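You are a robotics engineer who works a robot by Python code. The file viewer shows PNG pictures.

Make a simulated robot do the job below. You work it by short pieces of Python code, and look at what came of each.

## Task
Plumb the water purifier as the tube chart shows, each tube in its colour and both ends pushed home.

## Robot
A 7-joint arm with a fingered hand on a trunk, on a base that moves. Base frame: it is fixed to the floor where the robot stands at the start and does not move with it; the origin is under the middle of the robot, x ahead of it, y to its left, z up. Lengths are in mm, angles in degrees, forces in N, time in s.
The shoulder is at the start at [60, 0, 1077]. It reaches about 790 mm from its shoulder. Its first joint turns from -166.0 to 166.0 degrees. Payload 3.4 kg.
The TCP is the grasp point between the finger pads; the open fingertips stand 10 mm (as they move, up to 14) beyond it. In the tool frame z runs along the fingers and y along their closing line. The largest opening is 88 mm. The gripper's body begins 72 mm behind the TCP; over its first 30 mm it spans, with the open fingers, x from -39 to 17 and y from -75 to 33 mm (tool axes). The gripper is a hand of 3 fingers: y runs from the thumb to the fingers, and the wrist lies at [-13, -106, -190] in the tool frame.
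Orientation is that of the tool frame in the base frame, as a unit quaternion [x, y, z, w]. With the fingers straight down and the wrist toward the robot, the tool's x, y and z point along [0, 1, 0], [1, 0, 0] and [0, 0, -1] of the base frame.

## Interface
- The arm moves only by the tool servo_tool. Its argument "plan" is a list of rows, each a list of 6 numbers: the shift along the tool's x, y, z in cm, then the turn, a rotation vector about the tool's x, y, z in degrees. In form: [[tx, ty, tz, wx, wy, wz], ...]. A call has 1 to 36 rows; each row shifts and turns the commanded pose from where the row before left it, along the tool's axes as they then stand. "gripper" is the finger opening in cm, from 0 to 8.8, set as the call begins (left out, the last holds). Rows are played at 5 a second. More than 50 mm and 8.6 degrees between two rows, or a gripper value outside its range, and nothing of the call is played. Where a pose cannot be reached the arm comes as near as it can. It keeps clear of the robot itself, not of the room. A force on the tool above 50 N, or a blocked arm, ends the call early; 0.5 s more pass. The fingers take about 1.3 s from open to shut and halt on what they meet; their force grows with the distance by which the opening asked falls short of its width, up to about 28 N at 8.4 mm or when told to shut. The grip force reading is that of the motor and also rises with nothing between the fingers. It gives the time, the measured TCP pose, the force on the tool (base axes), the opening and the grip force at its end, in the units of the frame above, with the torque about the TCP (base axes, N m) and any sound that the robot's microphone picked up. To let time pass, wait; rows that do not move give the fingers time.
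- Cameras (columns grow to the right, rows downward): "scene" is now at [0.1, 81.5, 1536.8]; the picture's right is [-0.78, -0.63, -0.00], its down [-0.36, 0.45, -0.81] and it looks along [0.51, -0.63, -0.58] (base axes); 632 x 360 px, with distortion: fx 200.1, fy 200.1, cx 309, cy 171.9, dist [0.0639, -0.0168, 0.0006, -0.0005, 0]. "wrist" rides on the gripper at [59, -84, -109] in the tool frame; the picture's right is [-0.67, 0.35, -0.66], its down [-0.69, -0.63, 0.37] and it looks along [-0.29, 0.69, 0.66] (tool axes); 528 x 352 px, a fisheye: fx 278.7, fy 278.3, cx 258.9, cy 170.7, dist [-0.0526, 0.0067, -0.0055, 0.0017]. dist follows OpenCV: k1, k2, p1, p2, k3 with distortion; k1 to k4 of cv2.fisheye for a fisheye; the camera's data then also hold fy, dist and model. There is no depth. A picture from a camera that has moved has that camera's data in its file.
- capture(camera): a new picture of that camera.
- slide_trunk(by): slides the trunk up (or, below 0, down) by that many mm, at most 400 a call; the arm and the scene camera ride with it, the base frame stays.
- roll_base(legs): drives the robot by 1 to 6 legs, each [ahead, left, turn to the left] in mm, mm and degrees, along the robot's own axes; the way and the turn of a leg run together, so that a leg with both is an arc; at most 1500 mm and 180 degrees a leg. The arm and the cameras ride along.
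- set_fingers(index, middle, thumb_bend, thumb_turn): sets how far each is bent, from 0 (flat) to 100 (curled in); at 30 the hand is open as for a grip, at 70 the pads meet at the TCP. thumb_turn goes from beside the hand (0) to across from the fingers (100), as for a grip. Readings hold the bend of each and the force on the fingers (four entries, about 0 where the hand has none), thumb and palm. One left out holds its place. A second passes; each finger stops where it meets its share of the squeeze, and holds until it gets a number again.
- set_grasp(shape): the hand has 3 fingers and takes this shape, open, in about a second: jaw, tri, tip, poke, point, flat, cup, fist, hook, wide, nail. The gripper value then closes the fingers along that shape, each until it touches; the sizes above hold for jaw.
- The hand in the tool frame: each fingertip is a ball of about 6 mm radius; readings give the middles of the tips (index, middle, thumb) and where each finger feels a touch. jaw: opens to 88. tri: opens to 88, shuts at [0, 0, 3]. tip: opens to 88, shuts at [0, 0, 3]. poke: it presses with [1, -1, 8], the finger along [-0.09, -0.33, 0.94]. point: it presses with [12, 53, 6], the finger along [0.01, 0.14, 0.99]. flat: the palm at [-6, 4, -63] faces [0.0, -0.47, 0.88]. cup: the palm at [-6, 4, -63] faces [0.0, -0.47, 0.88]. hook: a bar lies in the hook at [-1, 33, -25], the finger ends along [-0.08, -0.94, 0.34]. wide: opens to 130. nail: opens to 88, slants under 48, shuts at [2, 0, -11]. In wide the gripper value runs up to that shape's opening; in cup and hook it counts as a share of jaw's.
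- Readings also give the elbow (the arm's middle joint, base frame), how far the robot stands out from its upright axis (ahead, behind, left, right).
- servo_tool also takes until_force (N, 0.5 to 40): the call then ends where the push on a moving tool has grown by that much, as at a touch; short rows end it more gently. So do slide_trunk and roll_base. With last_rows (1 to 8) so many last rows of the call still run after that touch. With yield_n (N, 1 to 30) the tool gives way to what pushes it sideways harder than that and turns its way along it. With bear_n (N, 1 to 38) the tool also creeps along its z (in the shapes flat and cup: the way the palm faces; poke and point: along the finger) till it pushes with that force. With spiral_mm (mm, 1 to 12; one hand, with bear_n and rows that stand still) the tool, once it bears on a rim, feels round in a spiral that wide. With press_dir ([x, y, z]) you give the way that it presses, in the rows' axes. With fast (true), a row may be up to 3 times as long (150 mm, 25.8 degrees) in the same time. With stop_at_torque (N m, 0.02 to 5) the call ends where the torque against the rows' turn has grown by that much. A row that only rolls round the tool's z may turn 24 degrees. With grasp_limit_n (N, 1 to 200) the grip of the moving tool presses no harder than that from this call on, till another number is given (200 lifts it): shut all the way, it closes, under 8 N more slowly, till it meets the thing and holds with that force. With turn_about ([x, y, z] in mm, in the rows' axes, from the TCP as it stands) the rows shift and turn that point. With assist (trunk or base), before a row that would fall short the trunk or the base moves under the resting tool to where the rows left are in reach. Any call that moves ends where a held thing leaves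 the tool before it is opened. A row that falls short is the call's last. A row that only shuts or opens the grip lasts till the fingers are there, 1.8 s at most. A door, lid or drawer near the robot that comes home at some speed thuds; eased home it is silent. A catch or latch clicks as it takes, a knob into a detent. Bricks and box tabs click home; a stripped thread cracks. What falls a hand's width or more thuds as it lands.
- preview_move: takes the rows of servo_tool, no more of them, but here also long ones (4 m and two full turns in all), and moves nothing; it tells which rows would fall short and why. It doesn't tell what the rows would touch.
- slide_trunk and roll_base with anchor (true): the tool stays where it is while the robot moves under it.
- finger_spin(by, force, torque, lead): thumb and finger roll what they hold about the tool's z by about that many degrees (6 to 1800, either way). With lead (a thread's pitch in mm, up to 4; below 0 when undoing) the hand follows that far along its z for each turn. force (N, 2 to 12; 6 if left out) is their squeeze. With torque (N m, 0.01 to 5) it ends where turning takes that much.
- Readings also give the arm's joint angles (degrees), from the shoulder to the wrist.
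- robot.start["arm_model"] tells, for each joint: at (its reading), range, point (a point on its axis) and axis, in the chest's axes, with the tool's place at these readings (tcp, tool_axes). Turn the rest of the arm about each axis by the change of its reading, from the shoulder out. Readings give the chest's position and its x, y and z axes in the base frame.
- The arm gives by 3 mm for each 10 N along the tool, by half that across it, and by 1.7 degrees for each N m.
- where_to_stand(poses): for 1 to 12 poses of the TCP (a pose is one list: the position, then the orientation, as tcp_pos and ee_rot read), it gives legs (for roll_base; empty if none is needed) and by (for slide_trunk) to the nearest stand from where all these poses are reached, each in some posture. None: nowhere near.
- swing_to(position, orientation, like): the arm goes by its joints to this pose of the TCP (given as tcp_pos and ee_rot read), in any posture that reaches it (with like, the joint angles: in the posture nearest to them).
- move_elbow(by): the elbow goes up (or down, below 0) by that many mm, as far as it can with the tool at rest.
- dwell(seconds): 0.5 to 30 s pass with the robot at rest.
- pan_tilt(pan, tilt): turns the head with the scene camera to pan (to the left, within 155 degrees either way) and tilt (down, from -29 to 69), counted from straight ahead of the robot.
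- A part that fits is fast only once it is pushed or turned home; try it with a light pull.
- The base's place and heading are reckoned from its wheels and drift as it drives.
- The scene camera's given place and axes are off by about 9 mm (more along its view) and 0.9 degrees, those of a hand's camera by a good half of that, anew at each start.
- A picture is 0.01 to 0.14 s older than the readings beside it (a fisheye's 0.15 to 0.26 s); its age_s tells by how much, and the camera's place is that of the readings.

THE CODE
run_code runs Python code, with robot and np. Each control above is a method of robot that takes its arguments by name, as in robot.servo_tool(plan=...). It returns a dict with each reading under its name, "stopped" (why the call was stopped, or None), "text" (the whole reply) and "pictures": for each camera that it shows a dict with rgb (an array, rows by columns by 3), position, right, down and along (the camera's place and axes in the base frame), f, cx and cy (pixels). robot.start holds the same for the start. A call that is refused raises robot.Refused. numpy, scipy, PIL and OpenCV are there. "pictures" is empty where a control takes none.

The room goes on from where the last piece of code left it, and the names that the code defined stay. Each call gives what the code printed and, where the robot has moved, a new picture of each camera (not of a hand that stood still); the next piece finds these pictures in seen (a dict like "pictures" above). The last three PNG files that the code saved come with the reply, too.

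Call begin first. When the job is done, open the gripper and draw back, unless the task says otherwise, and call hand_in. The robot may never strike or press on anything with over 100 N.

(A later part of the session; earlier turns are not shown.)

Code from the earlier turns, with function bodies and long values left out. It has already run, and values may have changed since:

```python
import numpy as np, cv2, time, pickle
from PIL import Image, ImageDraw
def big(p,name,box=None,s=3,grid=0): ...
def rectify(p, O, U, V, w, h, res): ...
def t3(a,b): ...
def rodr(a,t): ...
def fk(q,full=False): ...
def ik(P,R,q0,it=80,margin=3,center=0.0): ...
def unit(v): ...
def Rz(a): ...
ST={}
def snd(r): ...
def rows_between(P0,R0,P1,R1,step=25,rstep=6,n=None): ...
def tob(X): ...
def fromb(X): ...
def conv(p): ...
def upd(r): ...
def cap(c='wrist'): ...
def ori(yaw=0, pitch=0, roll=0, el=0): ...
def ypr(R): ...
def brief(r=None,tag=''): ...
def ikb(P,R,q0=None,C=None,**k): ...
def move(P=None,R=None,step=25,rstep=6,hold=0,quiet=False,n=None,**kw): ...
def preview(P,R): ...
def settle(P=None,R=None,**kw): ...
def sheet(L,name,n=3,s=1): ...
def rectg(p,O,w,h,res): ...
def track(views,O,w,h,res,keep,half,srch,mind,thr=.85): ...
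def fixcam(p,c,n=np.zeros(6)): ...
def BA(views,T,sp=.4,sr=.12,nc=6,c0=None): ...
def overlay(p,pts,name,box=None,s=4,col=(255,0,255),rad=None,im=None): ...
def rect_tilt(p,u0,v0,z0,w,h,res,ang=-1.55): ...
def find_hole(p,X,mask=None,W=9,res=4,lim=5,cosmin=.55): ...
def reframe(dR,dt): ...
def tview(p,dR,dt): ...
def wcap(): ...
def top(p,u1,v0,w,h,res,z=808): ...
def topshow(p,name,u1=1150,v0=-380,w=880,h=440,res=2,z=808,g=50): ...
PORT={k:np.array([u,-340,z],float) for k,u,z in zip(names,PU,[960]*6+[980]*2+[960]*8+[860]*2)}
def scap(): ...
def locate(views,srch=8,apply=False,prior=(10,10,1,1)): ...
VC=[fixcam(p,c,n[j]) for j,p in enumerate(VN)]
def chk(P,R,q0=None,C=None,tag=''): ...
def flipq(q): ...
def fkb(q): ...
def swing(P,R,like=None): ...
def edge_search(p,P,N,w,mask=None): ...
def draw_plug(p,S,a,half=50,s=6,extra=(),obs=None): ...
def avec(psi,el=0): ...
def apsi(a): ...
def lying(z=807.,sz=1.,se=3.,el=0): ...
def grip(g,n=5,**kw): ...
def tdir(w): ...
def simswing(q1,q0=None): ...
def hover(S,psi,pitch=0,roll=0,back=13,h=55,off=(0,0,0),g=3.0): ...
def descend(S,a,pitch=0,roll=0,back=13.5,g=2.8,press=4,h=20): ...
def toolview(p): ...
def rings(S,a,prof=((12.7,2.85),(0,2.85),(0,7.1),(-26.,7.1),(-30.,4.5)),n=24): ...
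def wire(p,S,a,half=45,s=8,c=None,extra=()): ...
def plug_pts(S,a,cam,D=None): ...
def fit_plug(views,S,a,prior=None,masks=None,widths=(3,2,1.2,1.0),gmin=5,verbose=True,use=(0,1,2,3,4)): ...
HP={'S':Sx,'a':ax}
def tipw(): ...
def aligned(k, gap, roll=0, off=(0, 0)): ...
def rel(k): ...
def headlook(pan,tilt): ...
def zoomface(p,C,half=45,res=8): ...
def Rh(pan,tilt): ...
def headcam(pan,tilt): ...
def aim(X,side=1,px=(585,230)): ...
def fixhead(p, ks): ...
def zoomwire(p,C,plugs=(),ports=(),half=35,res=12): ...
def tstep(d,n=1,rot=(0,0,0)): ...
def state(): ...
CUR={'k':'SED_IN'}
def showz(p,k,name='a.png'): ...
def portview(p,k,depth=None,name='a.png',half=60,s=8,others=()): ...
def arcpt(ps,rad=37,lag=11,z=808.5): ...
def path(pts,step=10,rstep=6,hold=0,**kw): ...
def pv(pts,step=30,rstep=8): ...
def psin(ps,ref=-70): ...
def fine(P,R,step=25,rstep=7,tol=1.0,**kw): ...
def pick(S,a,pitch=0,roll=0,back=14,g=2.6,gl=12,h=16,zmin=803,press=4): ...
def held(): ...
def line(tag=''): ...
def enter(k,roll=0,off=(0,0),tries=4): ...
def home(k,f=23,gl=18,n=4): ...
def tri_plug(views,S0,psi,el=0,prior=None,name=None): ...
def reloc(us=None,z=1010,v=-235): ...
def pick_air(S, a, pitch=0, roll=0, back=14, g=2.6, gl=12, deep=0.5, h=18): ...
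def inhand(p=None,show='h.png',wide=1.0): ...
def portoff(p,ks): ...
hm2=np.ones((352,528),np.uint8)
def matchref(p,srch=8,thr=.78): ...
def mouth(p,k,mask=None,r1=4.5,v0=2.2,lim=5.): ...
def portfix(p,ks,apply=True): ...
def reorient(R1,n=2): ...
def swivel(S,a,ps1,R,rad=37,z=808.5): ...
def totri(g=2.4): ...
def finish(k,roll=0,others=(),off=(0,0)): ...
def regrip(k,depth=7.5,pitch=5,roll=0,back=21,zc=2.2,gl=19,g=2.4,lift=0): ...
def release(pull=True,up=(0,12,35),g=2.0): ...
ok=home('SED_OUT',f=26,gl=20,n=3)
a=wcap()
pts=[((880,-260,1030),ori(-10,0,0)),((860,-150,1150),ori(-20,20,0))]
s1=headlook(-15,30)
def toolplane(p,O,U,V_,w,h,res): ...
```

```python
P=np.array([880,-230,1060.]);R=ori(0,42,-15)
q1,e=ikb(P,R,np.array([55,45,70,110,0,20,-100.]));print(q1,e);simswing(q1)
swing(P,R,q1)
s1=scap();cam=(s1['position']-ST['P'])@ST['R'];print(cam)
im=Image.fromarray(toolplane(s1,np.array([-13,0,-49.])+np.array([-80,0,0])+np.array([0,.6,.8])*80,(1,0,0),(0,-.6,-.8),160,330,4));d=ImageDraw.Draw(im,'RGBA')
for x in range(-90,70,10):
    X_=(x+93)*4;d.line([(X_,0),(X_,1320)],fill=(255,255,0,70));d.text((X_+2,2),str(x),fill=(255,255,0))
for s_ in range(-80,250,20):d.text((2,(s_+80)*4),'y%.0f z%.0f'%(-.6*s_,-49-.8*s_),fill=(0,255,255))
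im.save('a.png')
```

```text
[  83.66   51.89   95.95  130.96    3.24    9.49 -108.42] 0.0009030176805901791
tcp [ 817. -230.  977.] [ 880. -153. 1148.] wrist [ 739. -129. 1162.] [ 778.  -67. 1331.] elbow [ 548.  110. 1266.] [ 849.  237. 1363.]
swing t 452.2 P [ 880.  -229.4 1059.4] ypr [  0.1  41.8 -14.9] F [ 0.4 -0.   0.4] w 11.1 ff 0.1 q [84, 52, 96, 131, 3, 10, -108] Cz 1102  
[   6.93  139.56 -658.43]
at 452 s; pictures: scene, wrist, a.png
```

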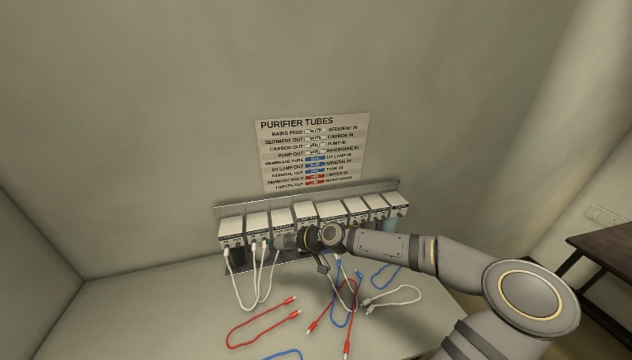

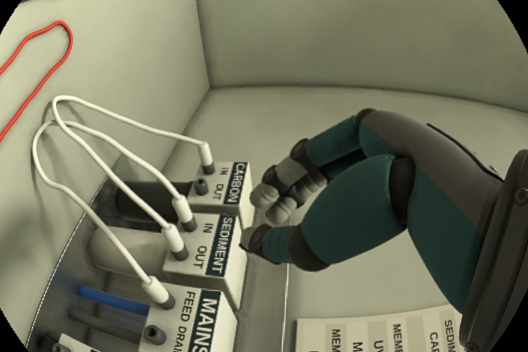

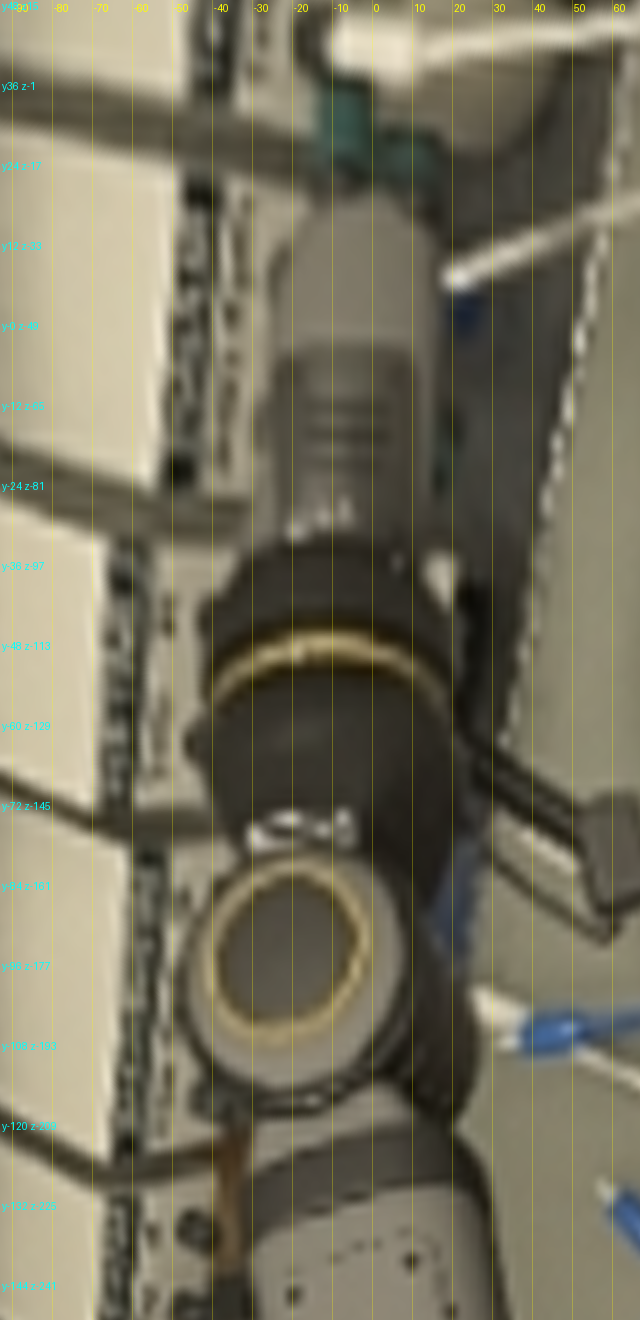

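```python
def faceshow(p,u1,z1,w,h,res,v=-355.6,g=20):
    im=Image.fromarray(rectify(p,(u1,v,z1),(-1,0,0),(0,0,-1),w,h,res));d=ImageDraw.Draw(im,'RGBA')
    for u in range(int(np.ceil((u1-w)/g))*g,int(u1)+1,g):
        x=(u1-u)*res;d.line([(x,0),(x,h*res)],fill=(255,255,0,60));d.text((x+2,2),str(u),fill=(255,255,0))
    for z in range(int(np.ceil((z1-h)/g))*g,int(z1)+1,g):
        y=(z1-z)*res;d.line([(0,y),(w*res,y)],fill=(255,255,0,60));d.text((2,y+2),str(z),fill=(255,255,0))
    return np.array(im)
sheet([faceshow(VC[5],900,1060,420,260,3.5)],'a.png',n=1)
topshow(VC[3],'b.png',800,-460,500,160,3,z=803,g=20)
```

```text
at 452 s; pictures: a.png, b.png
```

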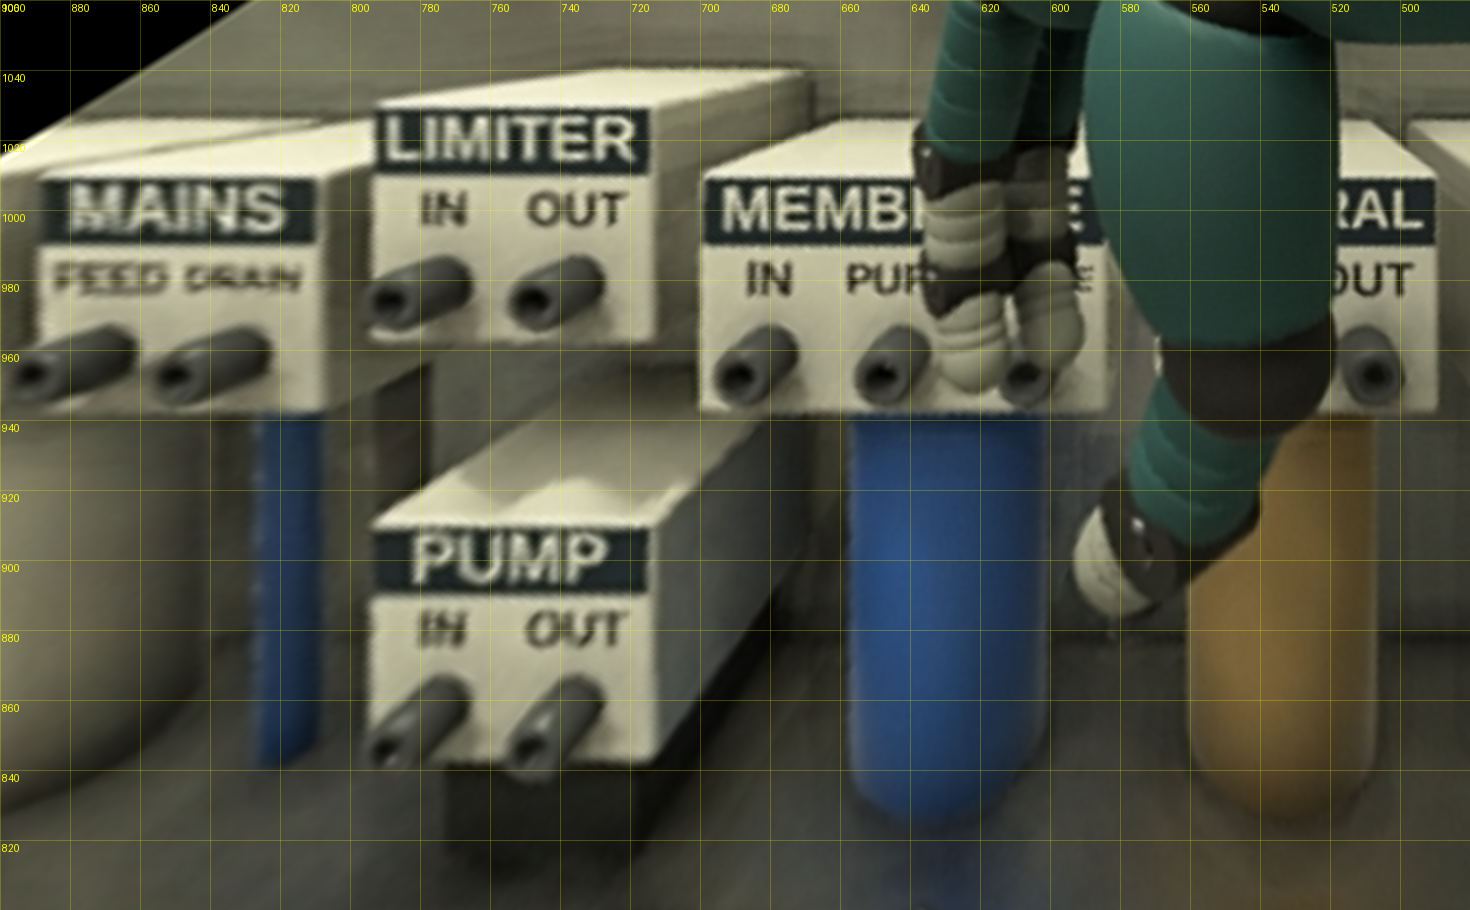

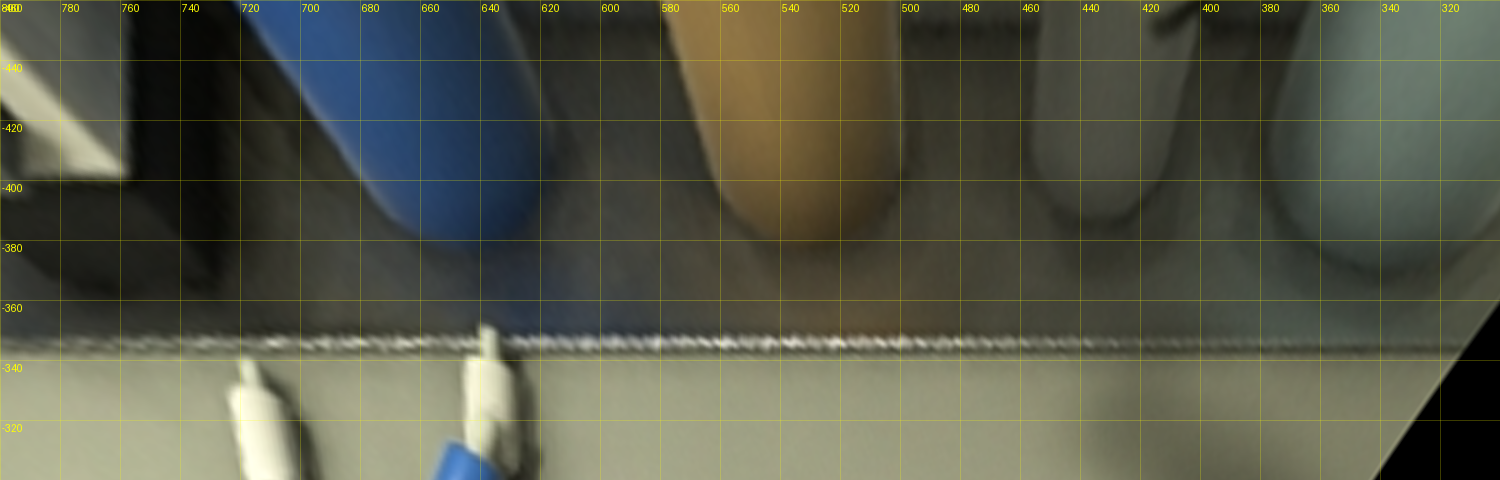

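```python
def seg(a,b,r0,r1=None,n=6):
    r1=r0 if r1 is None else r1;t=np.linspace(0,1,n)[:,None];return np.c_[np.array(a)*(1-t)+np.array(b)*t,r0*(1-t)+r1*t]
def handsph(w=14):
    o=(w-14)/2;L=[];T=[]
    def add(x,t):L.append(x);T.extend([t]*len(x))
    for x in(7,-7):
        add(seg((x,10+o,3),(x,21+o,-9),6.5,7.5,3),'finger');add(seg((x,21+o,-9),(x*1.1,31+o,-26),7.5,8,3),'finger');add(seg((x*1.1,31+o,-26),(x*1.4-3,24,-60),8,10,4),'finger')
    add(seg((0,-13-o,3),(0,-21-o,-9),7,7.5,3),'thumb');add(seg((0,-21-o,-9),(0,-32-o,-30),7.5,9,3),'thumb');add(seg((0,-32-o,-30),(2,-28,-62),12,16,3),'thumb')
    for x0,x1 in((-12,-17),(4,3)):add(seg((x0,20,-64),(x1,-28,-92),12,14,5),'palm')
    ax=np.array([0,-.6,-.8]);e=np.array([0,.8,-.6]);c0=np.array([-13,-38,-99.])
    for t in np.linspace(0,2*np.pi,12,endpoint=False):
        d=np.cos(t)*np.array([1,0,0])+np.sin(t)*e;add(seg(c0+ax*6+d*24,c0+ax*80+d*25,6.5,6.5,7),'wrist')
    add(np.array([[-13,-106,-190,46.]]),'j6');add(np.array([[63,-93,-118,26.]]),'cam')
    return np.vstack(L),np.array(T)
HEADS=[(1001,1080,942,1010),(905,984,942,1010),(809,889,942,1010),(714,794,962,1030),(583,701,942,1010),(489,569,942,1010),(394,474,942,1010),(296,382,942,1010),(714,794,842,910)]
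FILLED={'SED_IN','FEED','CARB_IN','SED_OUT'}
def clear(P,R,w=14,skip=(),filled=None,table=True):
    S,T=handsph(w);X_=S[:,:3]@R.T+P;r=S[:,3];out=[]
    def rec(d,n):d=d-r;i=d.argmin();out.append((round(float(d[i]),1),n,str(T[i])))
    for u0,u1,z0,z1 in HEADS:
        lo=np.array([u0,-460,z0]);hi=np.array([u1,-355.6,z1]);rec(np.linalg.norm(np.maximum(np.maximum(lo-X_,X_-hi),0),axis=1),'head%d'%u0)
    for k,p in PORT.items():
        if k in skip:continue
        v1=-308 if k in (FILLED if filled is None else filled) else -338.5
        rad=np.maximum(np.hypot(X_[:,0]-p[0],X_[:,2]-p[2])-(8 if v1<-320 else 7.5),0);rec(np.hypot(rad,np.maximum(X_[:,1]-v1,0)),k)
    for u,rr in((642,30),(529,28),(434,20),(339,37),(944,32),(1040,32)):
        rec(np.hypot(np.maximum(np.hypot(X_[:,0]-u,X_[:,1]+403)-rr,0),np.maximum(X_[:,2]-942,0)),'can%d'%u)
    if table:rec(X_[:,2]-800,'table')
    out.sort();return out[:3]
def portpose(k,depth,pitch,roll,back=14.5,zc=3,yaw=0):
    R=ori(0,pitch,roll);a_t=R.T@np.array([0,-1.,0]);S_t=np.array([0,-1.5,zc])+a_t*back
    R=Rz(yaw)@R
    return PORT[k]+[0,12.7-depth,0]-R@S_t,R
for k in('PUMP_IN','PUMP_OUT'):
    for pitch in(0,5,10,15):
        for roll in(0,-20,-35,-42,-50,15,30):
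            print(k,pitch,roll,clear(*portpose(k,7,pitch,roll,16),skip=[k],filled=FILLED|{'PUMP_IN'})[:2])
```

```text
PUMP_IN 0 0 [(-6.5, 'LIM_OUT', 'wrist'), (-6.2, 'head714', 'wrist')]
PUMP_IN 0 -20 [(-21.4, 'head583', 'j6'), (-7.4, 'WASTE', 'j6')]
PUMP_IN 0 -35 [(-25.5, 'WASTE', 'j6'), (-23.6, 'MIN_IN', 'j6')]
PUMP_IN 0 -42 [(-20.6, 'MIN_IN', 'j6'), (-20.0, 'head489', 'j6')]
PUMP_IN 0 -50 [(-0.8, 'head489', 'j6'), (3.5, 'MIN_IN', 'j6')]
PUMP_IN 0 15 [(-6.5, 'LIM_IN', 'wrist'), (-6.5, 'LIM_OUT', 'wrist')]
PUMP_IN 0 30 [(-6.5, 'LIM_IN', 'wrist'), (-6.5, 'head714', 'wrist')]
PUMP_IN 5 0 [(-6.5, 'LIM_OUT', 'wrist'), (3.5, 'head714', 'wrist')]
PUMP_IN 5 -20 [(-6.5, 'MEM_IN', 'wrist'), (-4.7, 'PURE', 'wrist')]
PUMP_IN 5 -35 [(-14.9, 'WASTE', 'j6'), (-14.0, 'MIN_IN', 'j6')]
PUMP_IN 5 -42 [(-11.9, 'MIN_IN', 'j6'), (-3.7, 'head489', 'j6')]
PUMP_IN 5 -50 [(8.4, 'MIN_IN', 'j6'), (10.0, 'head489', 'j6')]
PUMP_IN 5 15 [(-6.5, 'LIM_IN', 'wrist'), (-2.3, 'LIM_OUT', 'wrist')]
PUMP_IN 5 30 [(-5.8, 'LIM_IN', 'wrist'), (3.5, 'head714', 'wrist')]
PUMP_IN 10 0 [(-3.8, 'LIM_OUT', 'wrist'), (13.2, 'head714', 'wrist')]
PUMP_IN 10 -20 [(-2.3, 'MEM_IN', 'wrist'), (4.5, 'PURE', 'wrist')]
PUMP_IN 10 -35 [(-0.7, 'WASTE', 'j6'), (0.5, 'MIN_IN', 'j6')]
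PUMP_IN 10 -42 [(2.2, 'MIN_IN', 'j6'), (10.0, 'WASTE', 'j6')]
PUMP_IN 10 -50 [(14.2, 'PUMP_OUT', 'thumb'), (18.4, 'MIN_IN', 'j6')]
PUMP_IN 10 15 [(-3.3, 'LIM_IN', 'wrist'), (1.5, 'LIM_OUT', 'wrist')]
PUMP_IN 10 30 [(-1.3, 'LIM_IN', 'wrist'), (13.2, 'head714', 'wrist')]
PUMP_IN 15 0 [(5.9, 'LIM_OUT', 'wrist'), (19.6, 'PUMP_OUT', 'thumb')]
PUMP_IN 15 -20 [(8.3, 'MEM_IN', 'wrist'), (16.5, 'PURE', 'wrist')]
PUMP_IN 15 -35 [(14.5, 'WASTE', 'j6'), (14.7, 'MEM_IN', 'wrist')]
PUMP_IN 15 -42 [(17.0, 'PUMP_OUT', 'thumb'), (18.1, 'MIN_IN', 'j6')]
PUMP_IN 15 -50 [(17.0, 'PUMP_OUT', 'thumb'), (24.3, 'head714', 'finger')]
PUMP_IN 15 15 [(6.0, 'LIM_IN', 'wrist'), (10.5, 'LIM_OUT', 'wrist')]
PUMP_IN 15 30 [(7.4, 'LIM_IN', 'wrist'), (21.3, 'DRAIN', 'wrist')]
PUMP_OUT 0 0 [(-6.5, 'MEM_IN', 'wrist'), (-6.5, 'head583', 'wrist')]
PUMP_OUT 0 -20 [(-21.3, 'head489', 'j6'), (-18.8, 'head583', 'j6')]
PUMP_OUT 0 -35 [(-38.4, 'MIN_IN', 'j6'), (-23.6, 'MIN_OUT', 'j6')]
PUMP_OUT 0 -42 [(-20.6, 'MIN_OUT', 'j6'), (-20.0, 'MIN_IN', 'j6')]
PUMP_OUT 0 -50 [(-1.5, 'can529', 'j6'), (-0.8, 'head489', 'j6')]
PUMP_OUT 0 15 [(-6.5, 'LIM_OUT', 'wrist'), (-6.2, 'head714', 'wrist')]
PUMP_OUT 0 30 [(-7.8, 'PUMP_IN', 'finger'), (-6.5, 'LIM_IN', 'wrist')]
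PUMP_OUT 5 0 [(-6.5, 'MEM_IN', 'wrist'), (3.5, 'head583', 'wrist')]
PUMP_OUT 5 -20 [(-6.5, 'PURE', 'wrist'), (-4.6, 'WASTE', 'wrist')]
PUMP_OUT 5 -35 [(-21.6, 'MIN_IN', 'j6'), (-14.0, 'MIN_OUT', 'j6')]
PUMP_OUT 5 -42 [(-11.9, 'MIN_OUT', 'j6'), (-11.2, 'MIN_IN', 'j6')]
PUMP_OUT 5 -50 [(8.4, 'MIN_OUT', 'j6'), (10.0, 'head489', 'j6')]
PUMP_OUT 5 15 [(-6.5, 'LIM_OUT', 'wrist'), (-1.7, 'PUMP_IN', 'finger')]
PUMP_OUT 5 30 [(-7.8, 'PUMP_IN', 'finger'), (-6.5, 'LIM_IN', 'wrist')]
PUMP_OUT 10 0 [(-2.0, 'MEM_IN', 'wrist'), (3.8, 'PUMP_IN', 'finger')]
PUMP_OUT 10 -20 [(-2.3, 'PURE', 'wrist'), (2.7, 'MEM_IN', 'wrist')]
PUMP_OUT 10 -35 [(-4.8, 'MIN_IN', 'j6'), (0.5, 'MIN_OUT', 'j6')]
PUMP_OUT 10 -42 [(2.2, 'MIN_IN', 'j6'), (2.2, 'MIN_OUT', 'j6')]
PUMP_OUT 10 -50 [(16.7, 'PUMP_IN', 'finger'), (18.4, 'MIN_OUT', 'j6')]
PUMP_OUT 10 15 [(-3.3, 'LIM_OUT', 'wrist'), (-2.3, 'PUMP_IN', 'finger')]
PUMP_OUT 10 30 [(-7.8, 'PUMP_IN', 'finger'), (-1.4, 'LIM_OUT', 'wrist')]
PUMP_OUT 15 0 [(3.3, 'PUMP_IN', 'finger'), (7.1, 'MEM_IN', 'wrist')]
PUMP_OUT 15 -20 [(8.3, 'PURE', 'wrist'), (10.8, 'PUMP_IN', 'finger')]
PUMP_OUT 15 -35 [(11.9, 'MIN_IN', 'j6'), (14.0, 'PUMP_IN', 'finger')]
PUMP_OUT 15 -42 [(14.9, 'PUMP_IN', 'finger'), (17.3, 'MIN_IN', 'j6')]
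PUMP_OUT 15 -50 [(16.2, 'PUMP_IN', 'finger'), (24.3, 'head714', 'finger')]
PUMP_OUT 15 15 [(-2.4, 'PUMP_IN', 'finger'), (6.0, 'LIM_OUT', 'wrist')]
PUMP_OUT 15 30 [(-7.8, 'PUMP_IN', 'finger'), (7.4, 'LIM_OUT', 'wrist')]
at 452 s; pictures: none, as the robot has not moved
```

```python
s1=headlook(0,45)
pts=[((760,-215,1010),ori(-15,15,0)),((560,-150,900),ori(-10,0,15))];pv(pts);path(pts[:1]);fine(*pts[1]);a=wcap();brief()
topshow(a,'a.png',760,-260,300,260,4.5,g=20)
```

```text
every row is in reach
path err 1.1 t 456.6 P [ 759.9 -214.  1010.3] ypr [-14.9  15.2  -0.1] F [-0.7 -0.1 -0.3] w 11.1 ff 0.0 q [84, 34, 81, 118, 4, 37, -92] Cz 1102  
 t 459.6 P [ 559.6 -150.6  900.9] ypr [-10.1   0.6  15.1] F [ 0.6 -0.3 -0.4] w 11.1 ff 0.1 q [79, 45, 52, 103, -17, 55, -101] Cz 1102
at 460 s; pictures: scene, wrist, a.png
```

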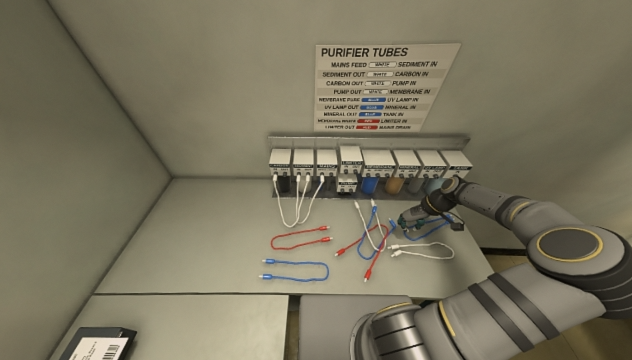

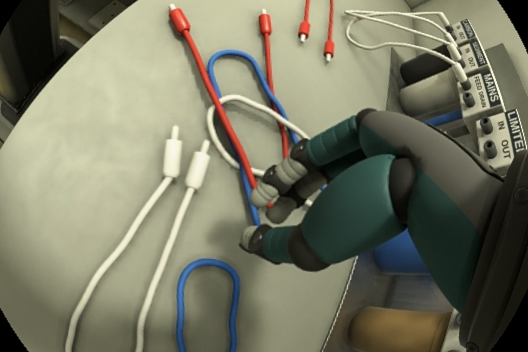

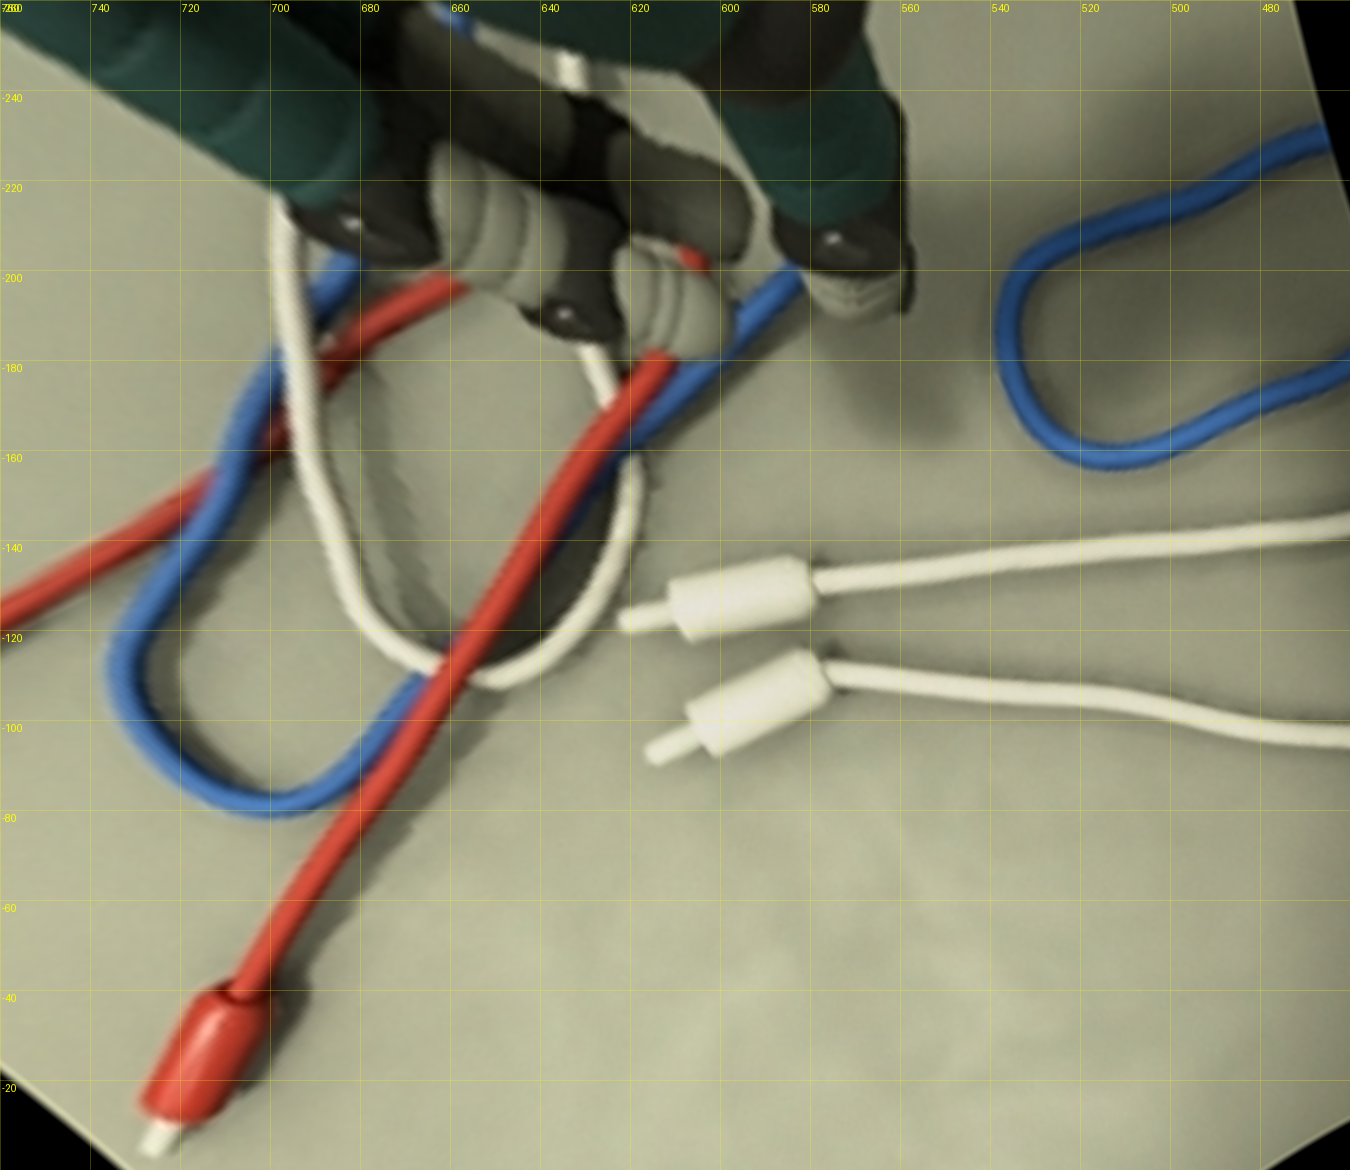

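```python
Sa,aa=fit_plug([a],(604,-98,807),avec(118),prior=lying(sz=.3,se=2),masks=[hm2],use=(0,1,2,3))
swivel(Sa,aa,172,ori(-20,0,5))
move(ST['P']+[0,-30,50],quiet=True);totri(2.2)
r=upd(robot.slide_trunk(by=-50,anchor=True));brief()
L=reloc([((600,-235,1000),(-55,0,-20)),((760,-240,1010),(-45,0,-20))])
for p in L:print(p['P'])
```

```text
fit S [604.27 -97.89 806.92] a [0.892, 0.451, 0.023] psi,el [116.8   1.3] n [[20, 10, 6, 3, 0]] rms 0.73
path err 0.8 t 463.9 P [ 613.  -105.   811.8] ypr [-20.1  -0.4   5. ] F [ 0.3 -0.7 -0.9] w 0.0 ff 0.1 q [85, 55, 47, 117, -14, 37, -103] Cz 1102  
path err 1.5 t 466.9 P [588.6 -76.1 811.1] ypr [-19.8   0.1   4.8] F [ 1.1 -0.1  0.3] w 0.0 ff 0.0 q [92, 54, 47, 118, -15, 39, -108] Cz 1102  
 t 473.8 P [ 591.7 -105.9  903.1] ypr [-20.2   0.2   4.9] F [-1.2 -0.2 -0.7] w 20.9 ff 0.1 q [101, 37, 67, 116, -3, 57, -102] Cz 1053  
locate [136, 83] z [ 1.38  2.52 -0.21 -0.37] sd [0.65 0.38 0.18 0.07] at tcp [-1.7   3.46 -0.21] med 0.16
C [ 744.08  244.5  1053.64]
[ 599.23 -235.96  997.85]
[ 759.98 -238.33 1010.65]
at 478 s; pictures: scene, wrist
```

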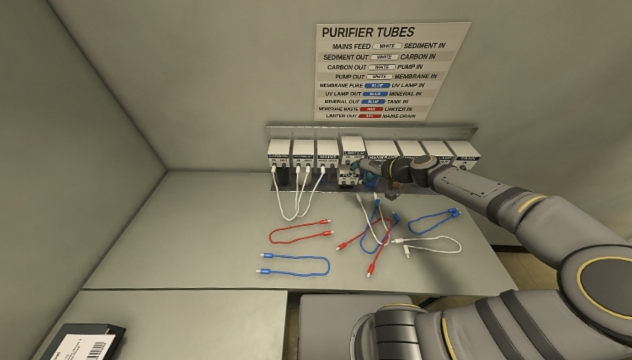

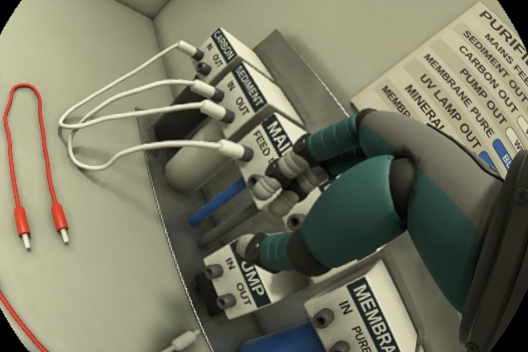

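```python
r=upd(robot.slide_trunk(by=50,anchor=True))
chk((581,-95,810),ori(-188,5),np.array([20,40,0,120,0,30,100.]));chk((581,-95,810),ori(-188,5),np.array([70,50,50,120,0,30,100.]))
pts=[((640,-240,920),ori(-60)),((590,-200,890),ori(-110)),((580,-140,870),ori(-150)),((583,-70,860),ori(-188,5))]
if pv(pts):
    path(pts,step=25,rstep=7,hold=2);a=wcap();topshow(a,'a.png',660,-170,160,160,6,g=20)
```

```text
q [-32  51 -44 127  -9  22 103] e 0.0 elbow [ 844.  -12. 1250.] wrist [ 685. -114. 1000.] ext 320
 q [ -7  39 -20 127 -53  31 138] e 0.0 elbow [ 761.   -7. 1284.] wrist [ 685. -114. 1000.] ext 320
every row is in reach
path err 2.1 t 484.9 P [585.  -70.8 859.8] ypr [171.7   4.7  -0.1] F [-0.9 -0.4  0.6] w 20.9 ff 0.2 q [39, 26, 26, 135, 108, -52, -35] Cz 1103
at 485 s; pictures: scene, wrist, a.png
```

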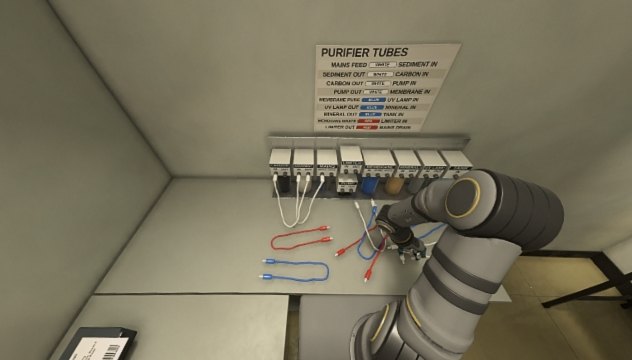

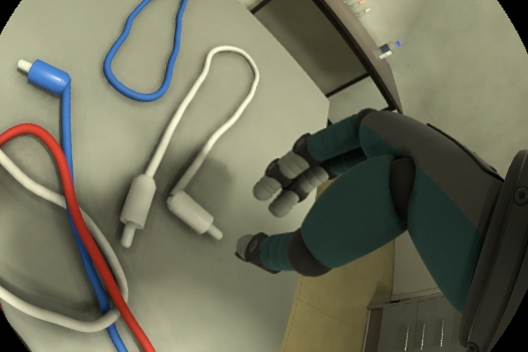

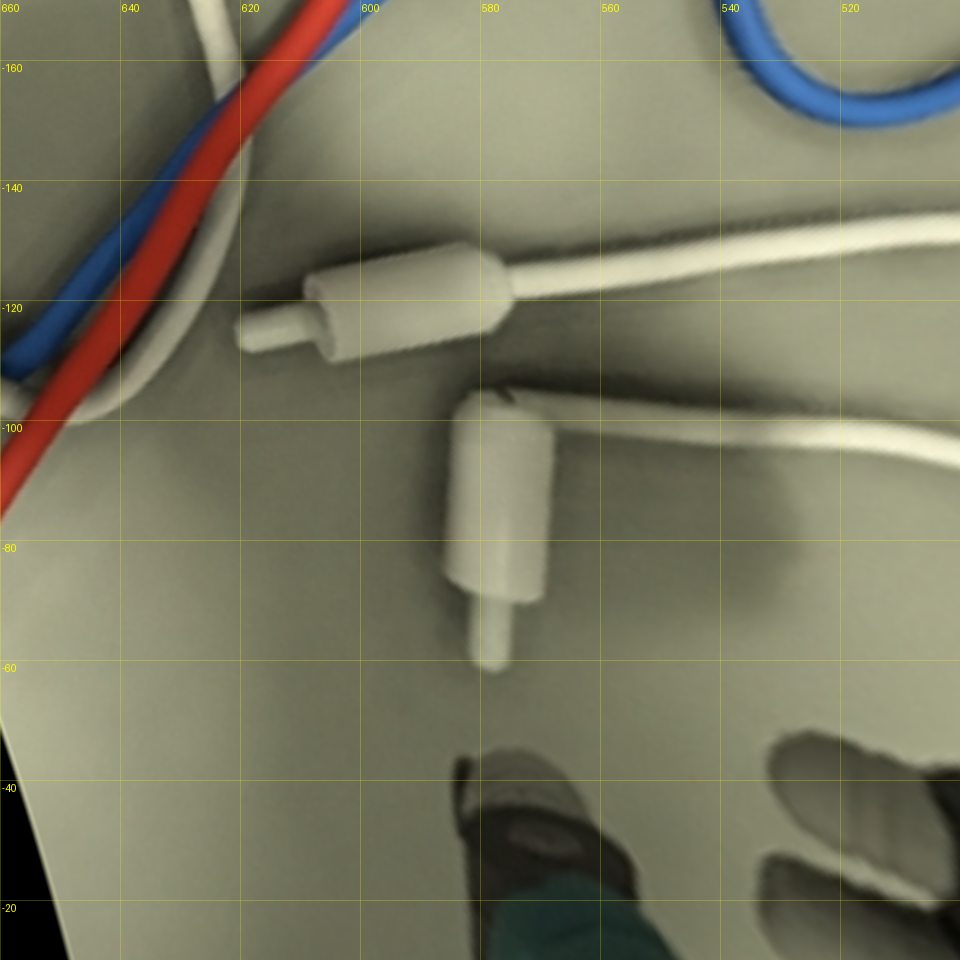

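```python
import inspect
a=wcap();s=scap()
S,av=fit_plug([a],[578,-72,807],avec(177),prior=lying(sz=.3,se=2),masks=[hm2],use=(0,1,2,3))
Image.fromarray(draw_plug(a,S,av)).save('a.png')
Image.fromarray(a['rgb']).resize((1056,704),Image.BICUBIC).save('b.png')
topshow(s,'c.png')
print(ST['P'],ST['q'])
```

```text
fit S [577.4  -72.13 807.12] a [0.08, 0.996, 0.033] psi,el [175.4   1.9] n [[20, 10, 6, 3, 0]] rms 0.52
[585.   -70.75 859.84] [ 38.7  26.1  25.7 135.3 108.2 -51.7 -34.9]
at 485 s; pictures: a.png, b.png, c.png
```

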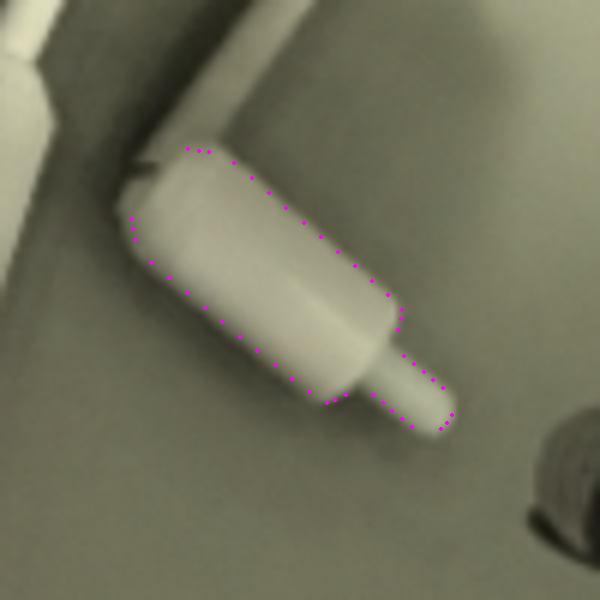

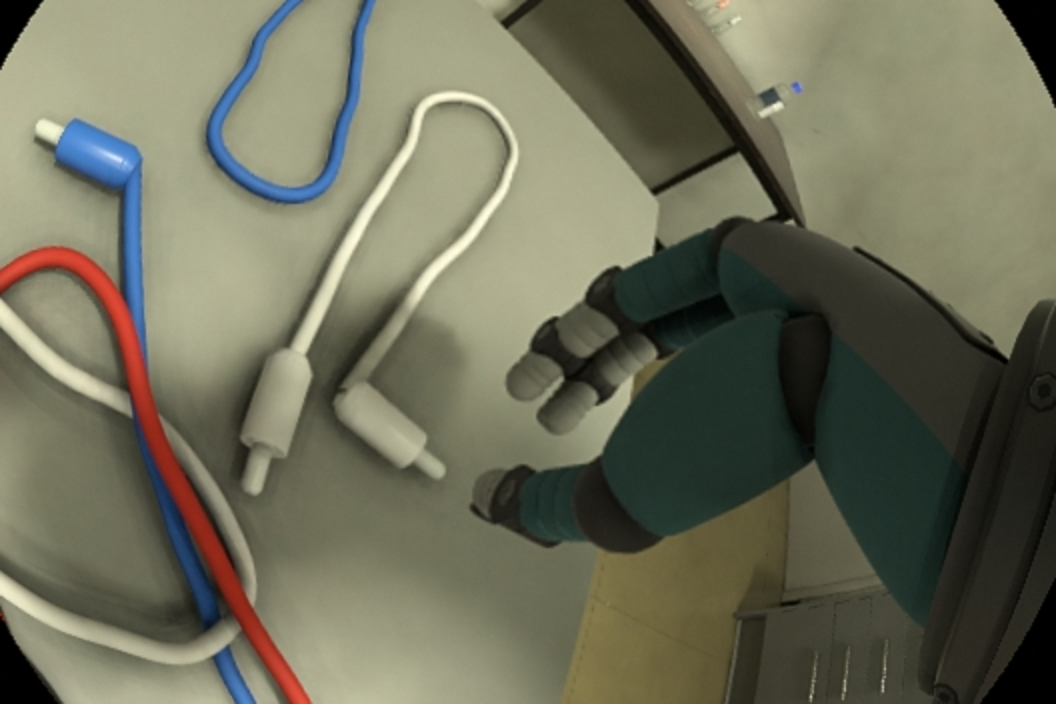

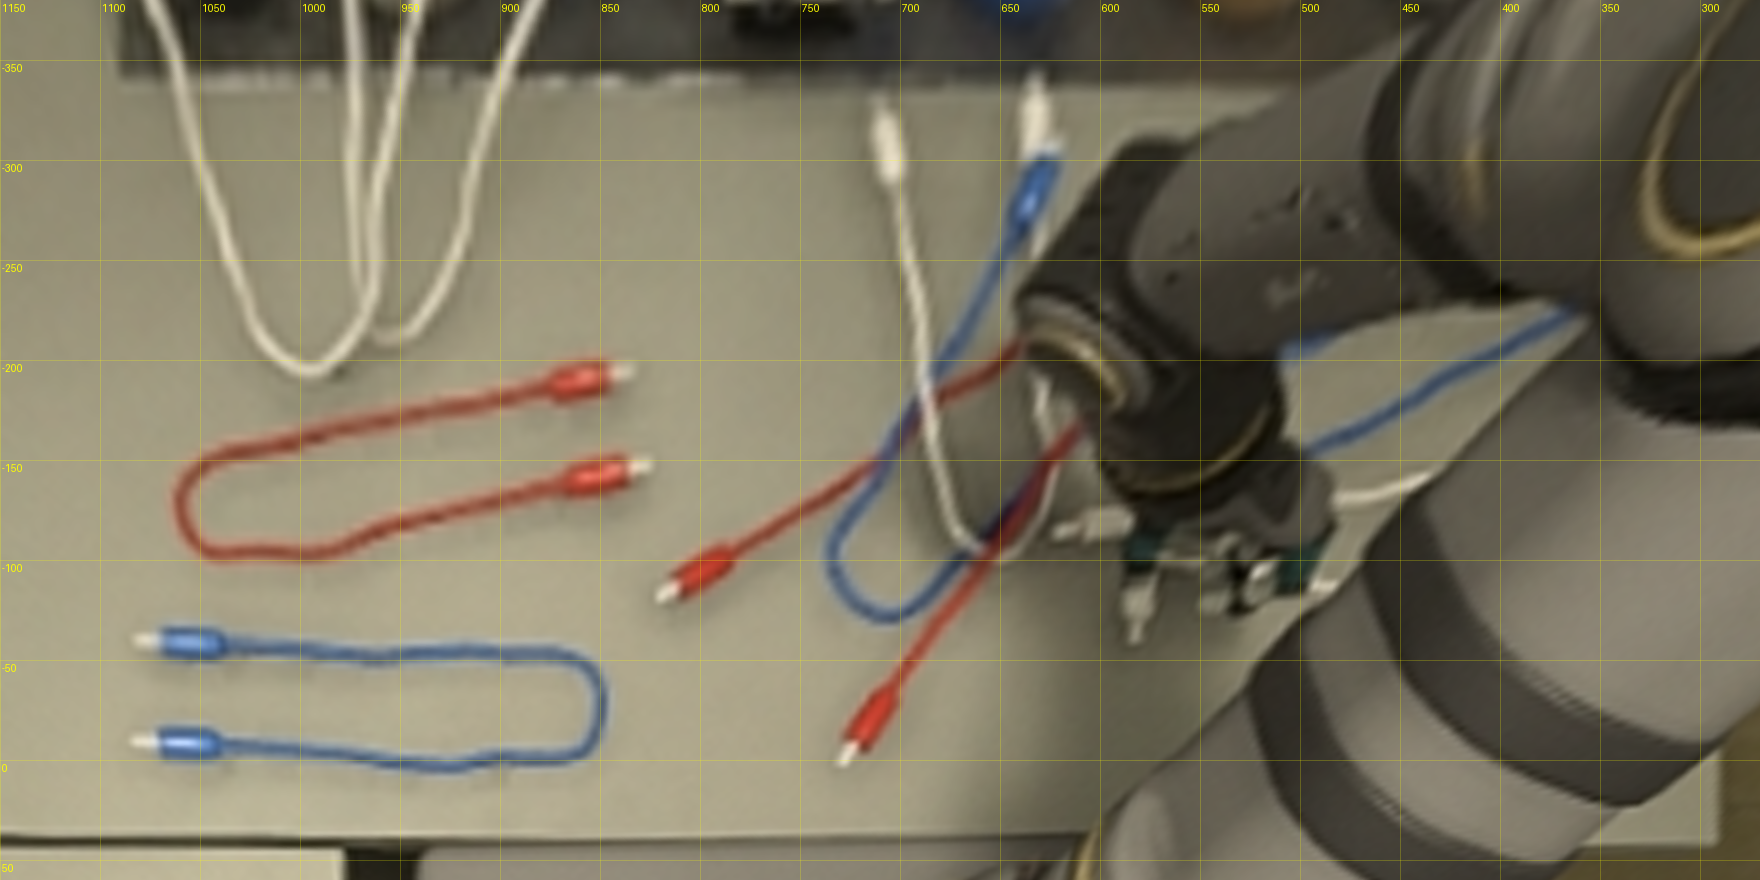

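```python
av=avec(175.4)
ok=pick(S,av,pitch=5,roll=0,back=13.5,g=2.2,gl=14);print(ok)
if ok:
    move(ST['P']+[0,0,25],step=8,quiet=True);wcap();inhand()
for pit,ro in((5,-52),(5,-55),(8,-52),(10,-50)):
    for d in (-25,0,7,11.5):
        P,R=portpose('PUMP_IN',d,pit,ro);Ssp,T=handsph(14);X_=Ssp[:,:3]@R.T+P
        print(pit,ro,d,clear(P,R,skip=['PUMP_IN']),'minz',(X_[:,2]-Ssp[:,3]).min().round(1))
```

```text
down t 488.7 P [574.3 -84.8 810. ] ypr [175.5   4.6  -0.1] F [-0.3 -0.9  2.6] w 21.2 ff 0.0 q [37, 39, 22, 130, 96, -51, -28] Cz 1102  
    [3.3, 0.1, 0.0, 0.1, 0.1, 0.0] [[11.6, 16.5, 10.5], None, None]
   plug in tool [-12.6  -2.1   3.9] [-1.   -0.    0.08]
shut t 489.9 P [574.3 -84.8 810.1] ypr [175.5   4.6  -0.1] F [-0.2 -1.   3.8] w 8.0 ff 14.6 q [37, 38, 22, 130, 96, -51, -28] Cz 1102  
    [[8.1, 9.6, 3.3], [-7.1, 11.5, 4.4], [0.0, -12.5, 2.8]] [9.3, 7.3, 0.0, 0.0, 13.7, 0.0] [[8.5, 7.4, 6.0], [-7.6, 7.3, 4.0], [0.4, -8.1, 3.7]]
True
inhand S [-10.6  -1.3   2.3] zc 2.6 yaw 0.6 pitch -1.7 grid [  3.25   0.   -11.  ] sc 4.71 w 7.9 touch z [2.5, 3.8, 2.9]
5 -52 -25 [(32.3, 'MIN_IN', 'j6'), (32.8, 'table', 'cam'), (39.0, 'head489', 'j6')] minz 832.8
5 -52 0 [(16.9, 'PUMP_OUT', 'thumb'), (17.3, 'MIN_IN', 'j6'), (19.2, 'head489', 'j6')] minz 832.8
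5 -52 7 [(9.9, 'PUMP_OUT', 'thumb'), (14.3, 'head489', 'j6'), (14.4, 'MIN_IN', 'j6')] minz 832.8
5 -52 11.5 [(5.4, 'PUMP_OUT', 'thumb'), (11.4, 'head489', 'j6'), (12.1, 'head714', 'palm')] minz 832.8
5 -55 -25 [(25.1, 'table', 'cam'), (40.6, 'MIN_IN', 'j6'), (41.9, 'PUMP_OUT', 'thumb')] minz 825.1
5 -55 0 [(16.9, 'PUMP_OUT', 'thumb'), (23.8, 'head714', 'palm'), (24.0, 'can529', 'j6')] minz 825.1
5 -55 7 [(9.9, 'PUMP_OUT', 'thumb'), (16.9, 'head714', 'palm'), (17.2, 'can529', 'j6')] minz 825.1
5 -55 11.5 [(5.4, 'PUMP_OUT', 'thumb'), (12.4, 'head714', 'palm'), (12.9, 'can529', 'j6')] minz 825.1
8 -52 -25 [(30.4, 'table', 'cam'), (39.9, 'MIN_IN', 'j6'), (43.6, 'PUMP_OUT', 'thumb')] minz 830.4
8 -52 0 [(18.6, 'PUMP_OUT', 'thumb'), (23.0, 'MIN_IN', 'j6'), (27.0, 'head489', 'j6')] minz 830.4
8 -52 7 [(11.6, 'PUMP_OUT', 'thumb'), (19.2, 'MIN_IN', 'j6'), (20.7, 'head714', 'palm')] minz 830.4
8 -52 11.5 [(7.1, 'PUMP_OUT', 'thumb'), (16.3, 'head714', 'palm'), (17.0, 'MIN_IN', 'j6')] minz 830.4
10 -50 -25 [(33.6, 'table', 'cam'), (41.1, 'MIN_IN', 'j6'), (44.7, 'PUMP_OUT', 'thumb')] minz 833.6
10 -50 0 [(19.7, 'PUMP_OUT', 'thumb'), (22.0, 'MIN_IN', 'j6'), (28.4, 'head489', 'j6')] minz 833.6
10 -50 7 [(12.7, 'PUMP_OUT', 'thumb'), (17.4, 'MIN_IN', 'j6'), (22.5, 'head489', 'j6')] minz 833.6
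10 -50 11.5 [(8.2, 'PUMP_OUT', 'thumb'), (14.7, 'MIN_IN', 'j6'), (18.2, 'head714', 'finger')] minz 833.6
at 491 s; pictures: scene, wrist, h.png
```

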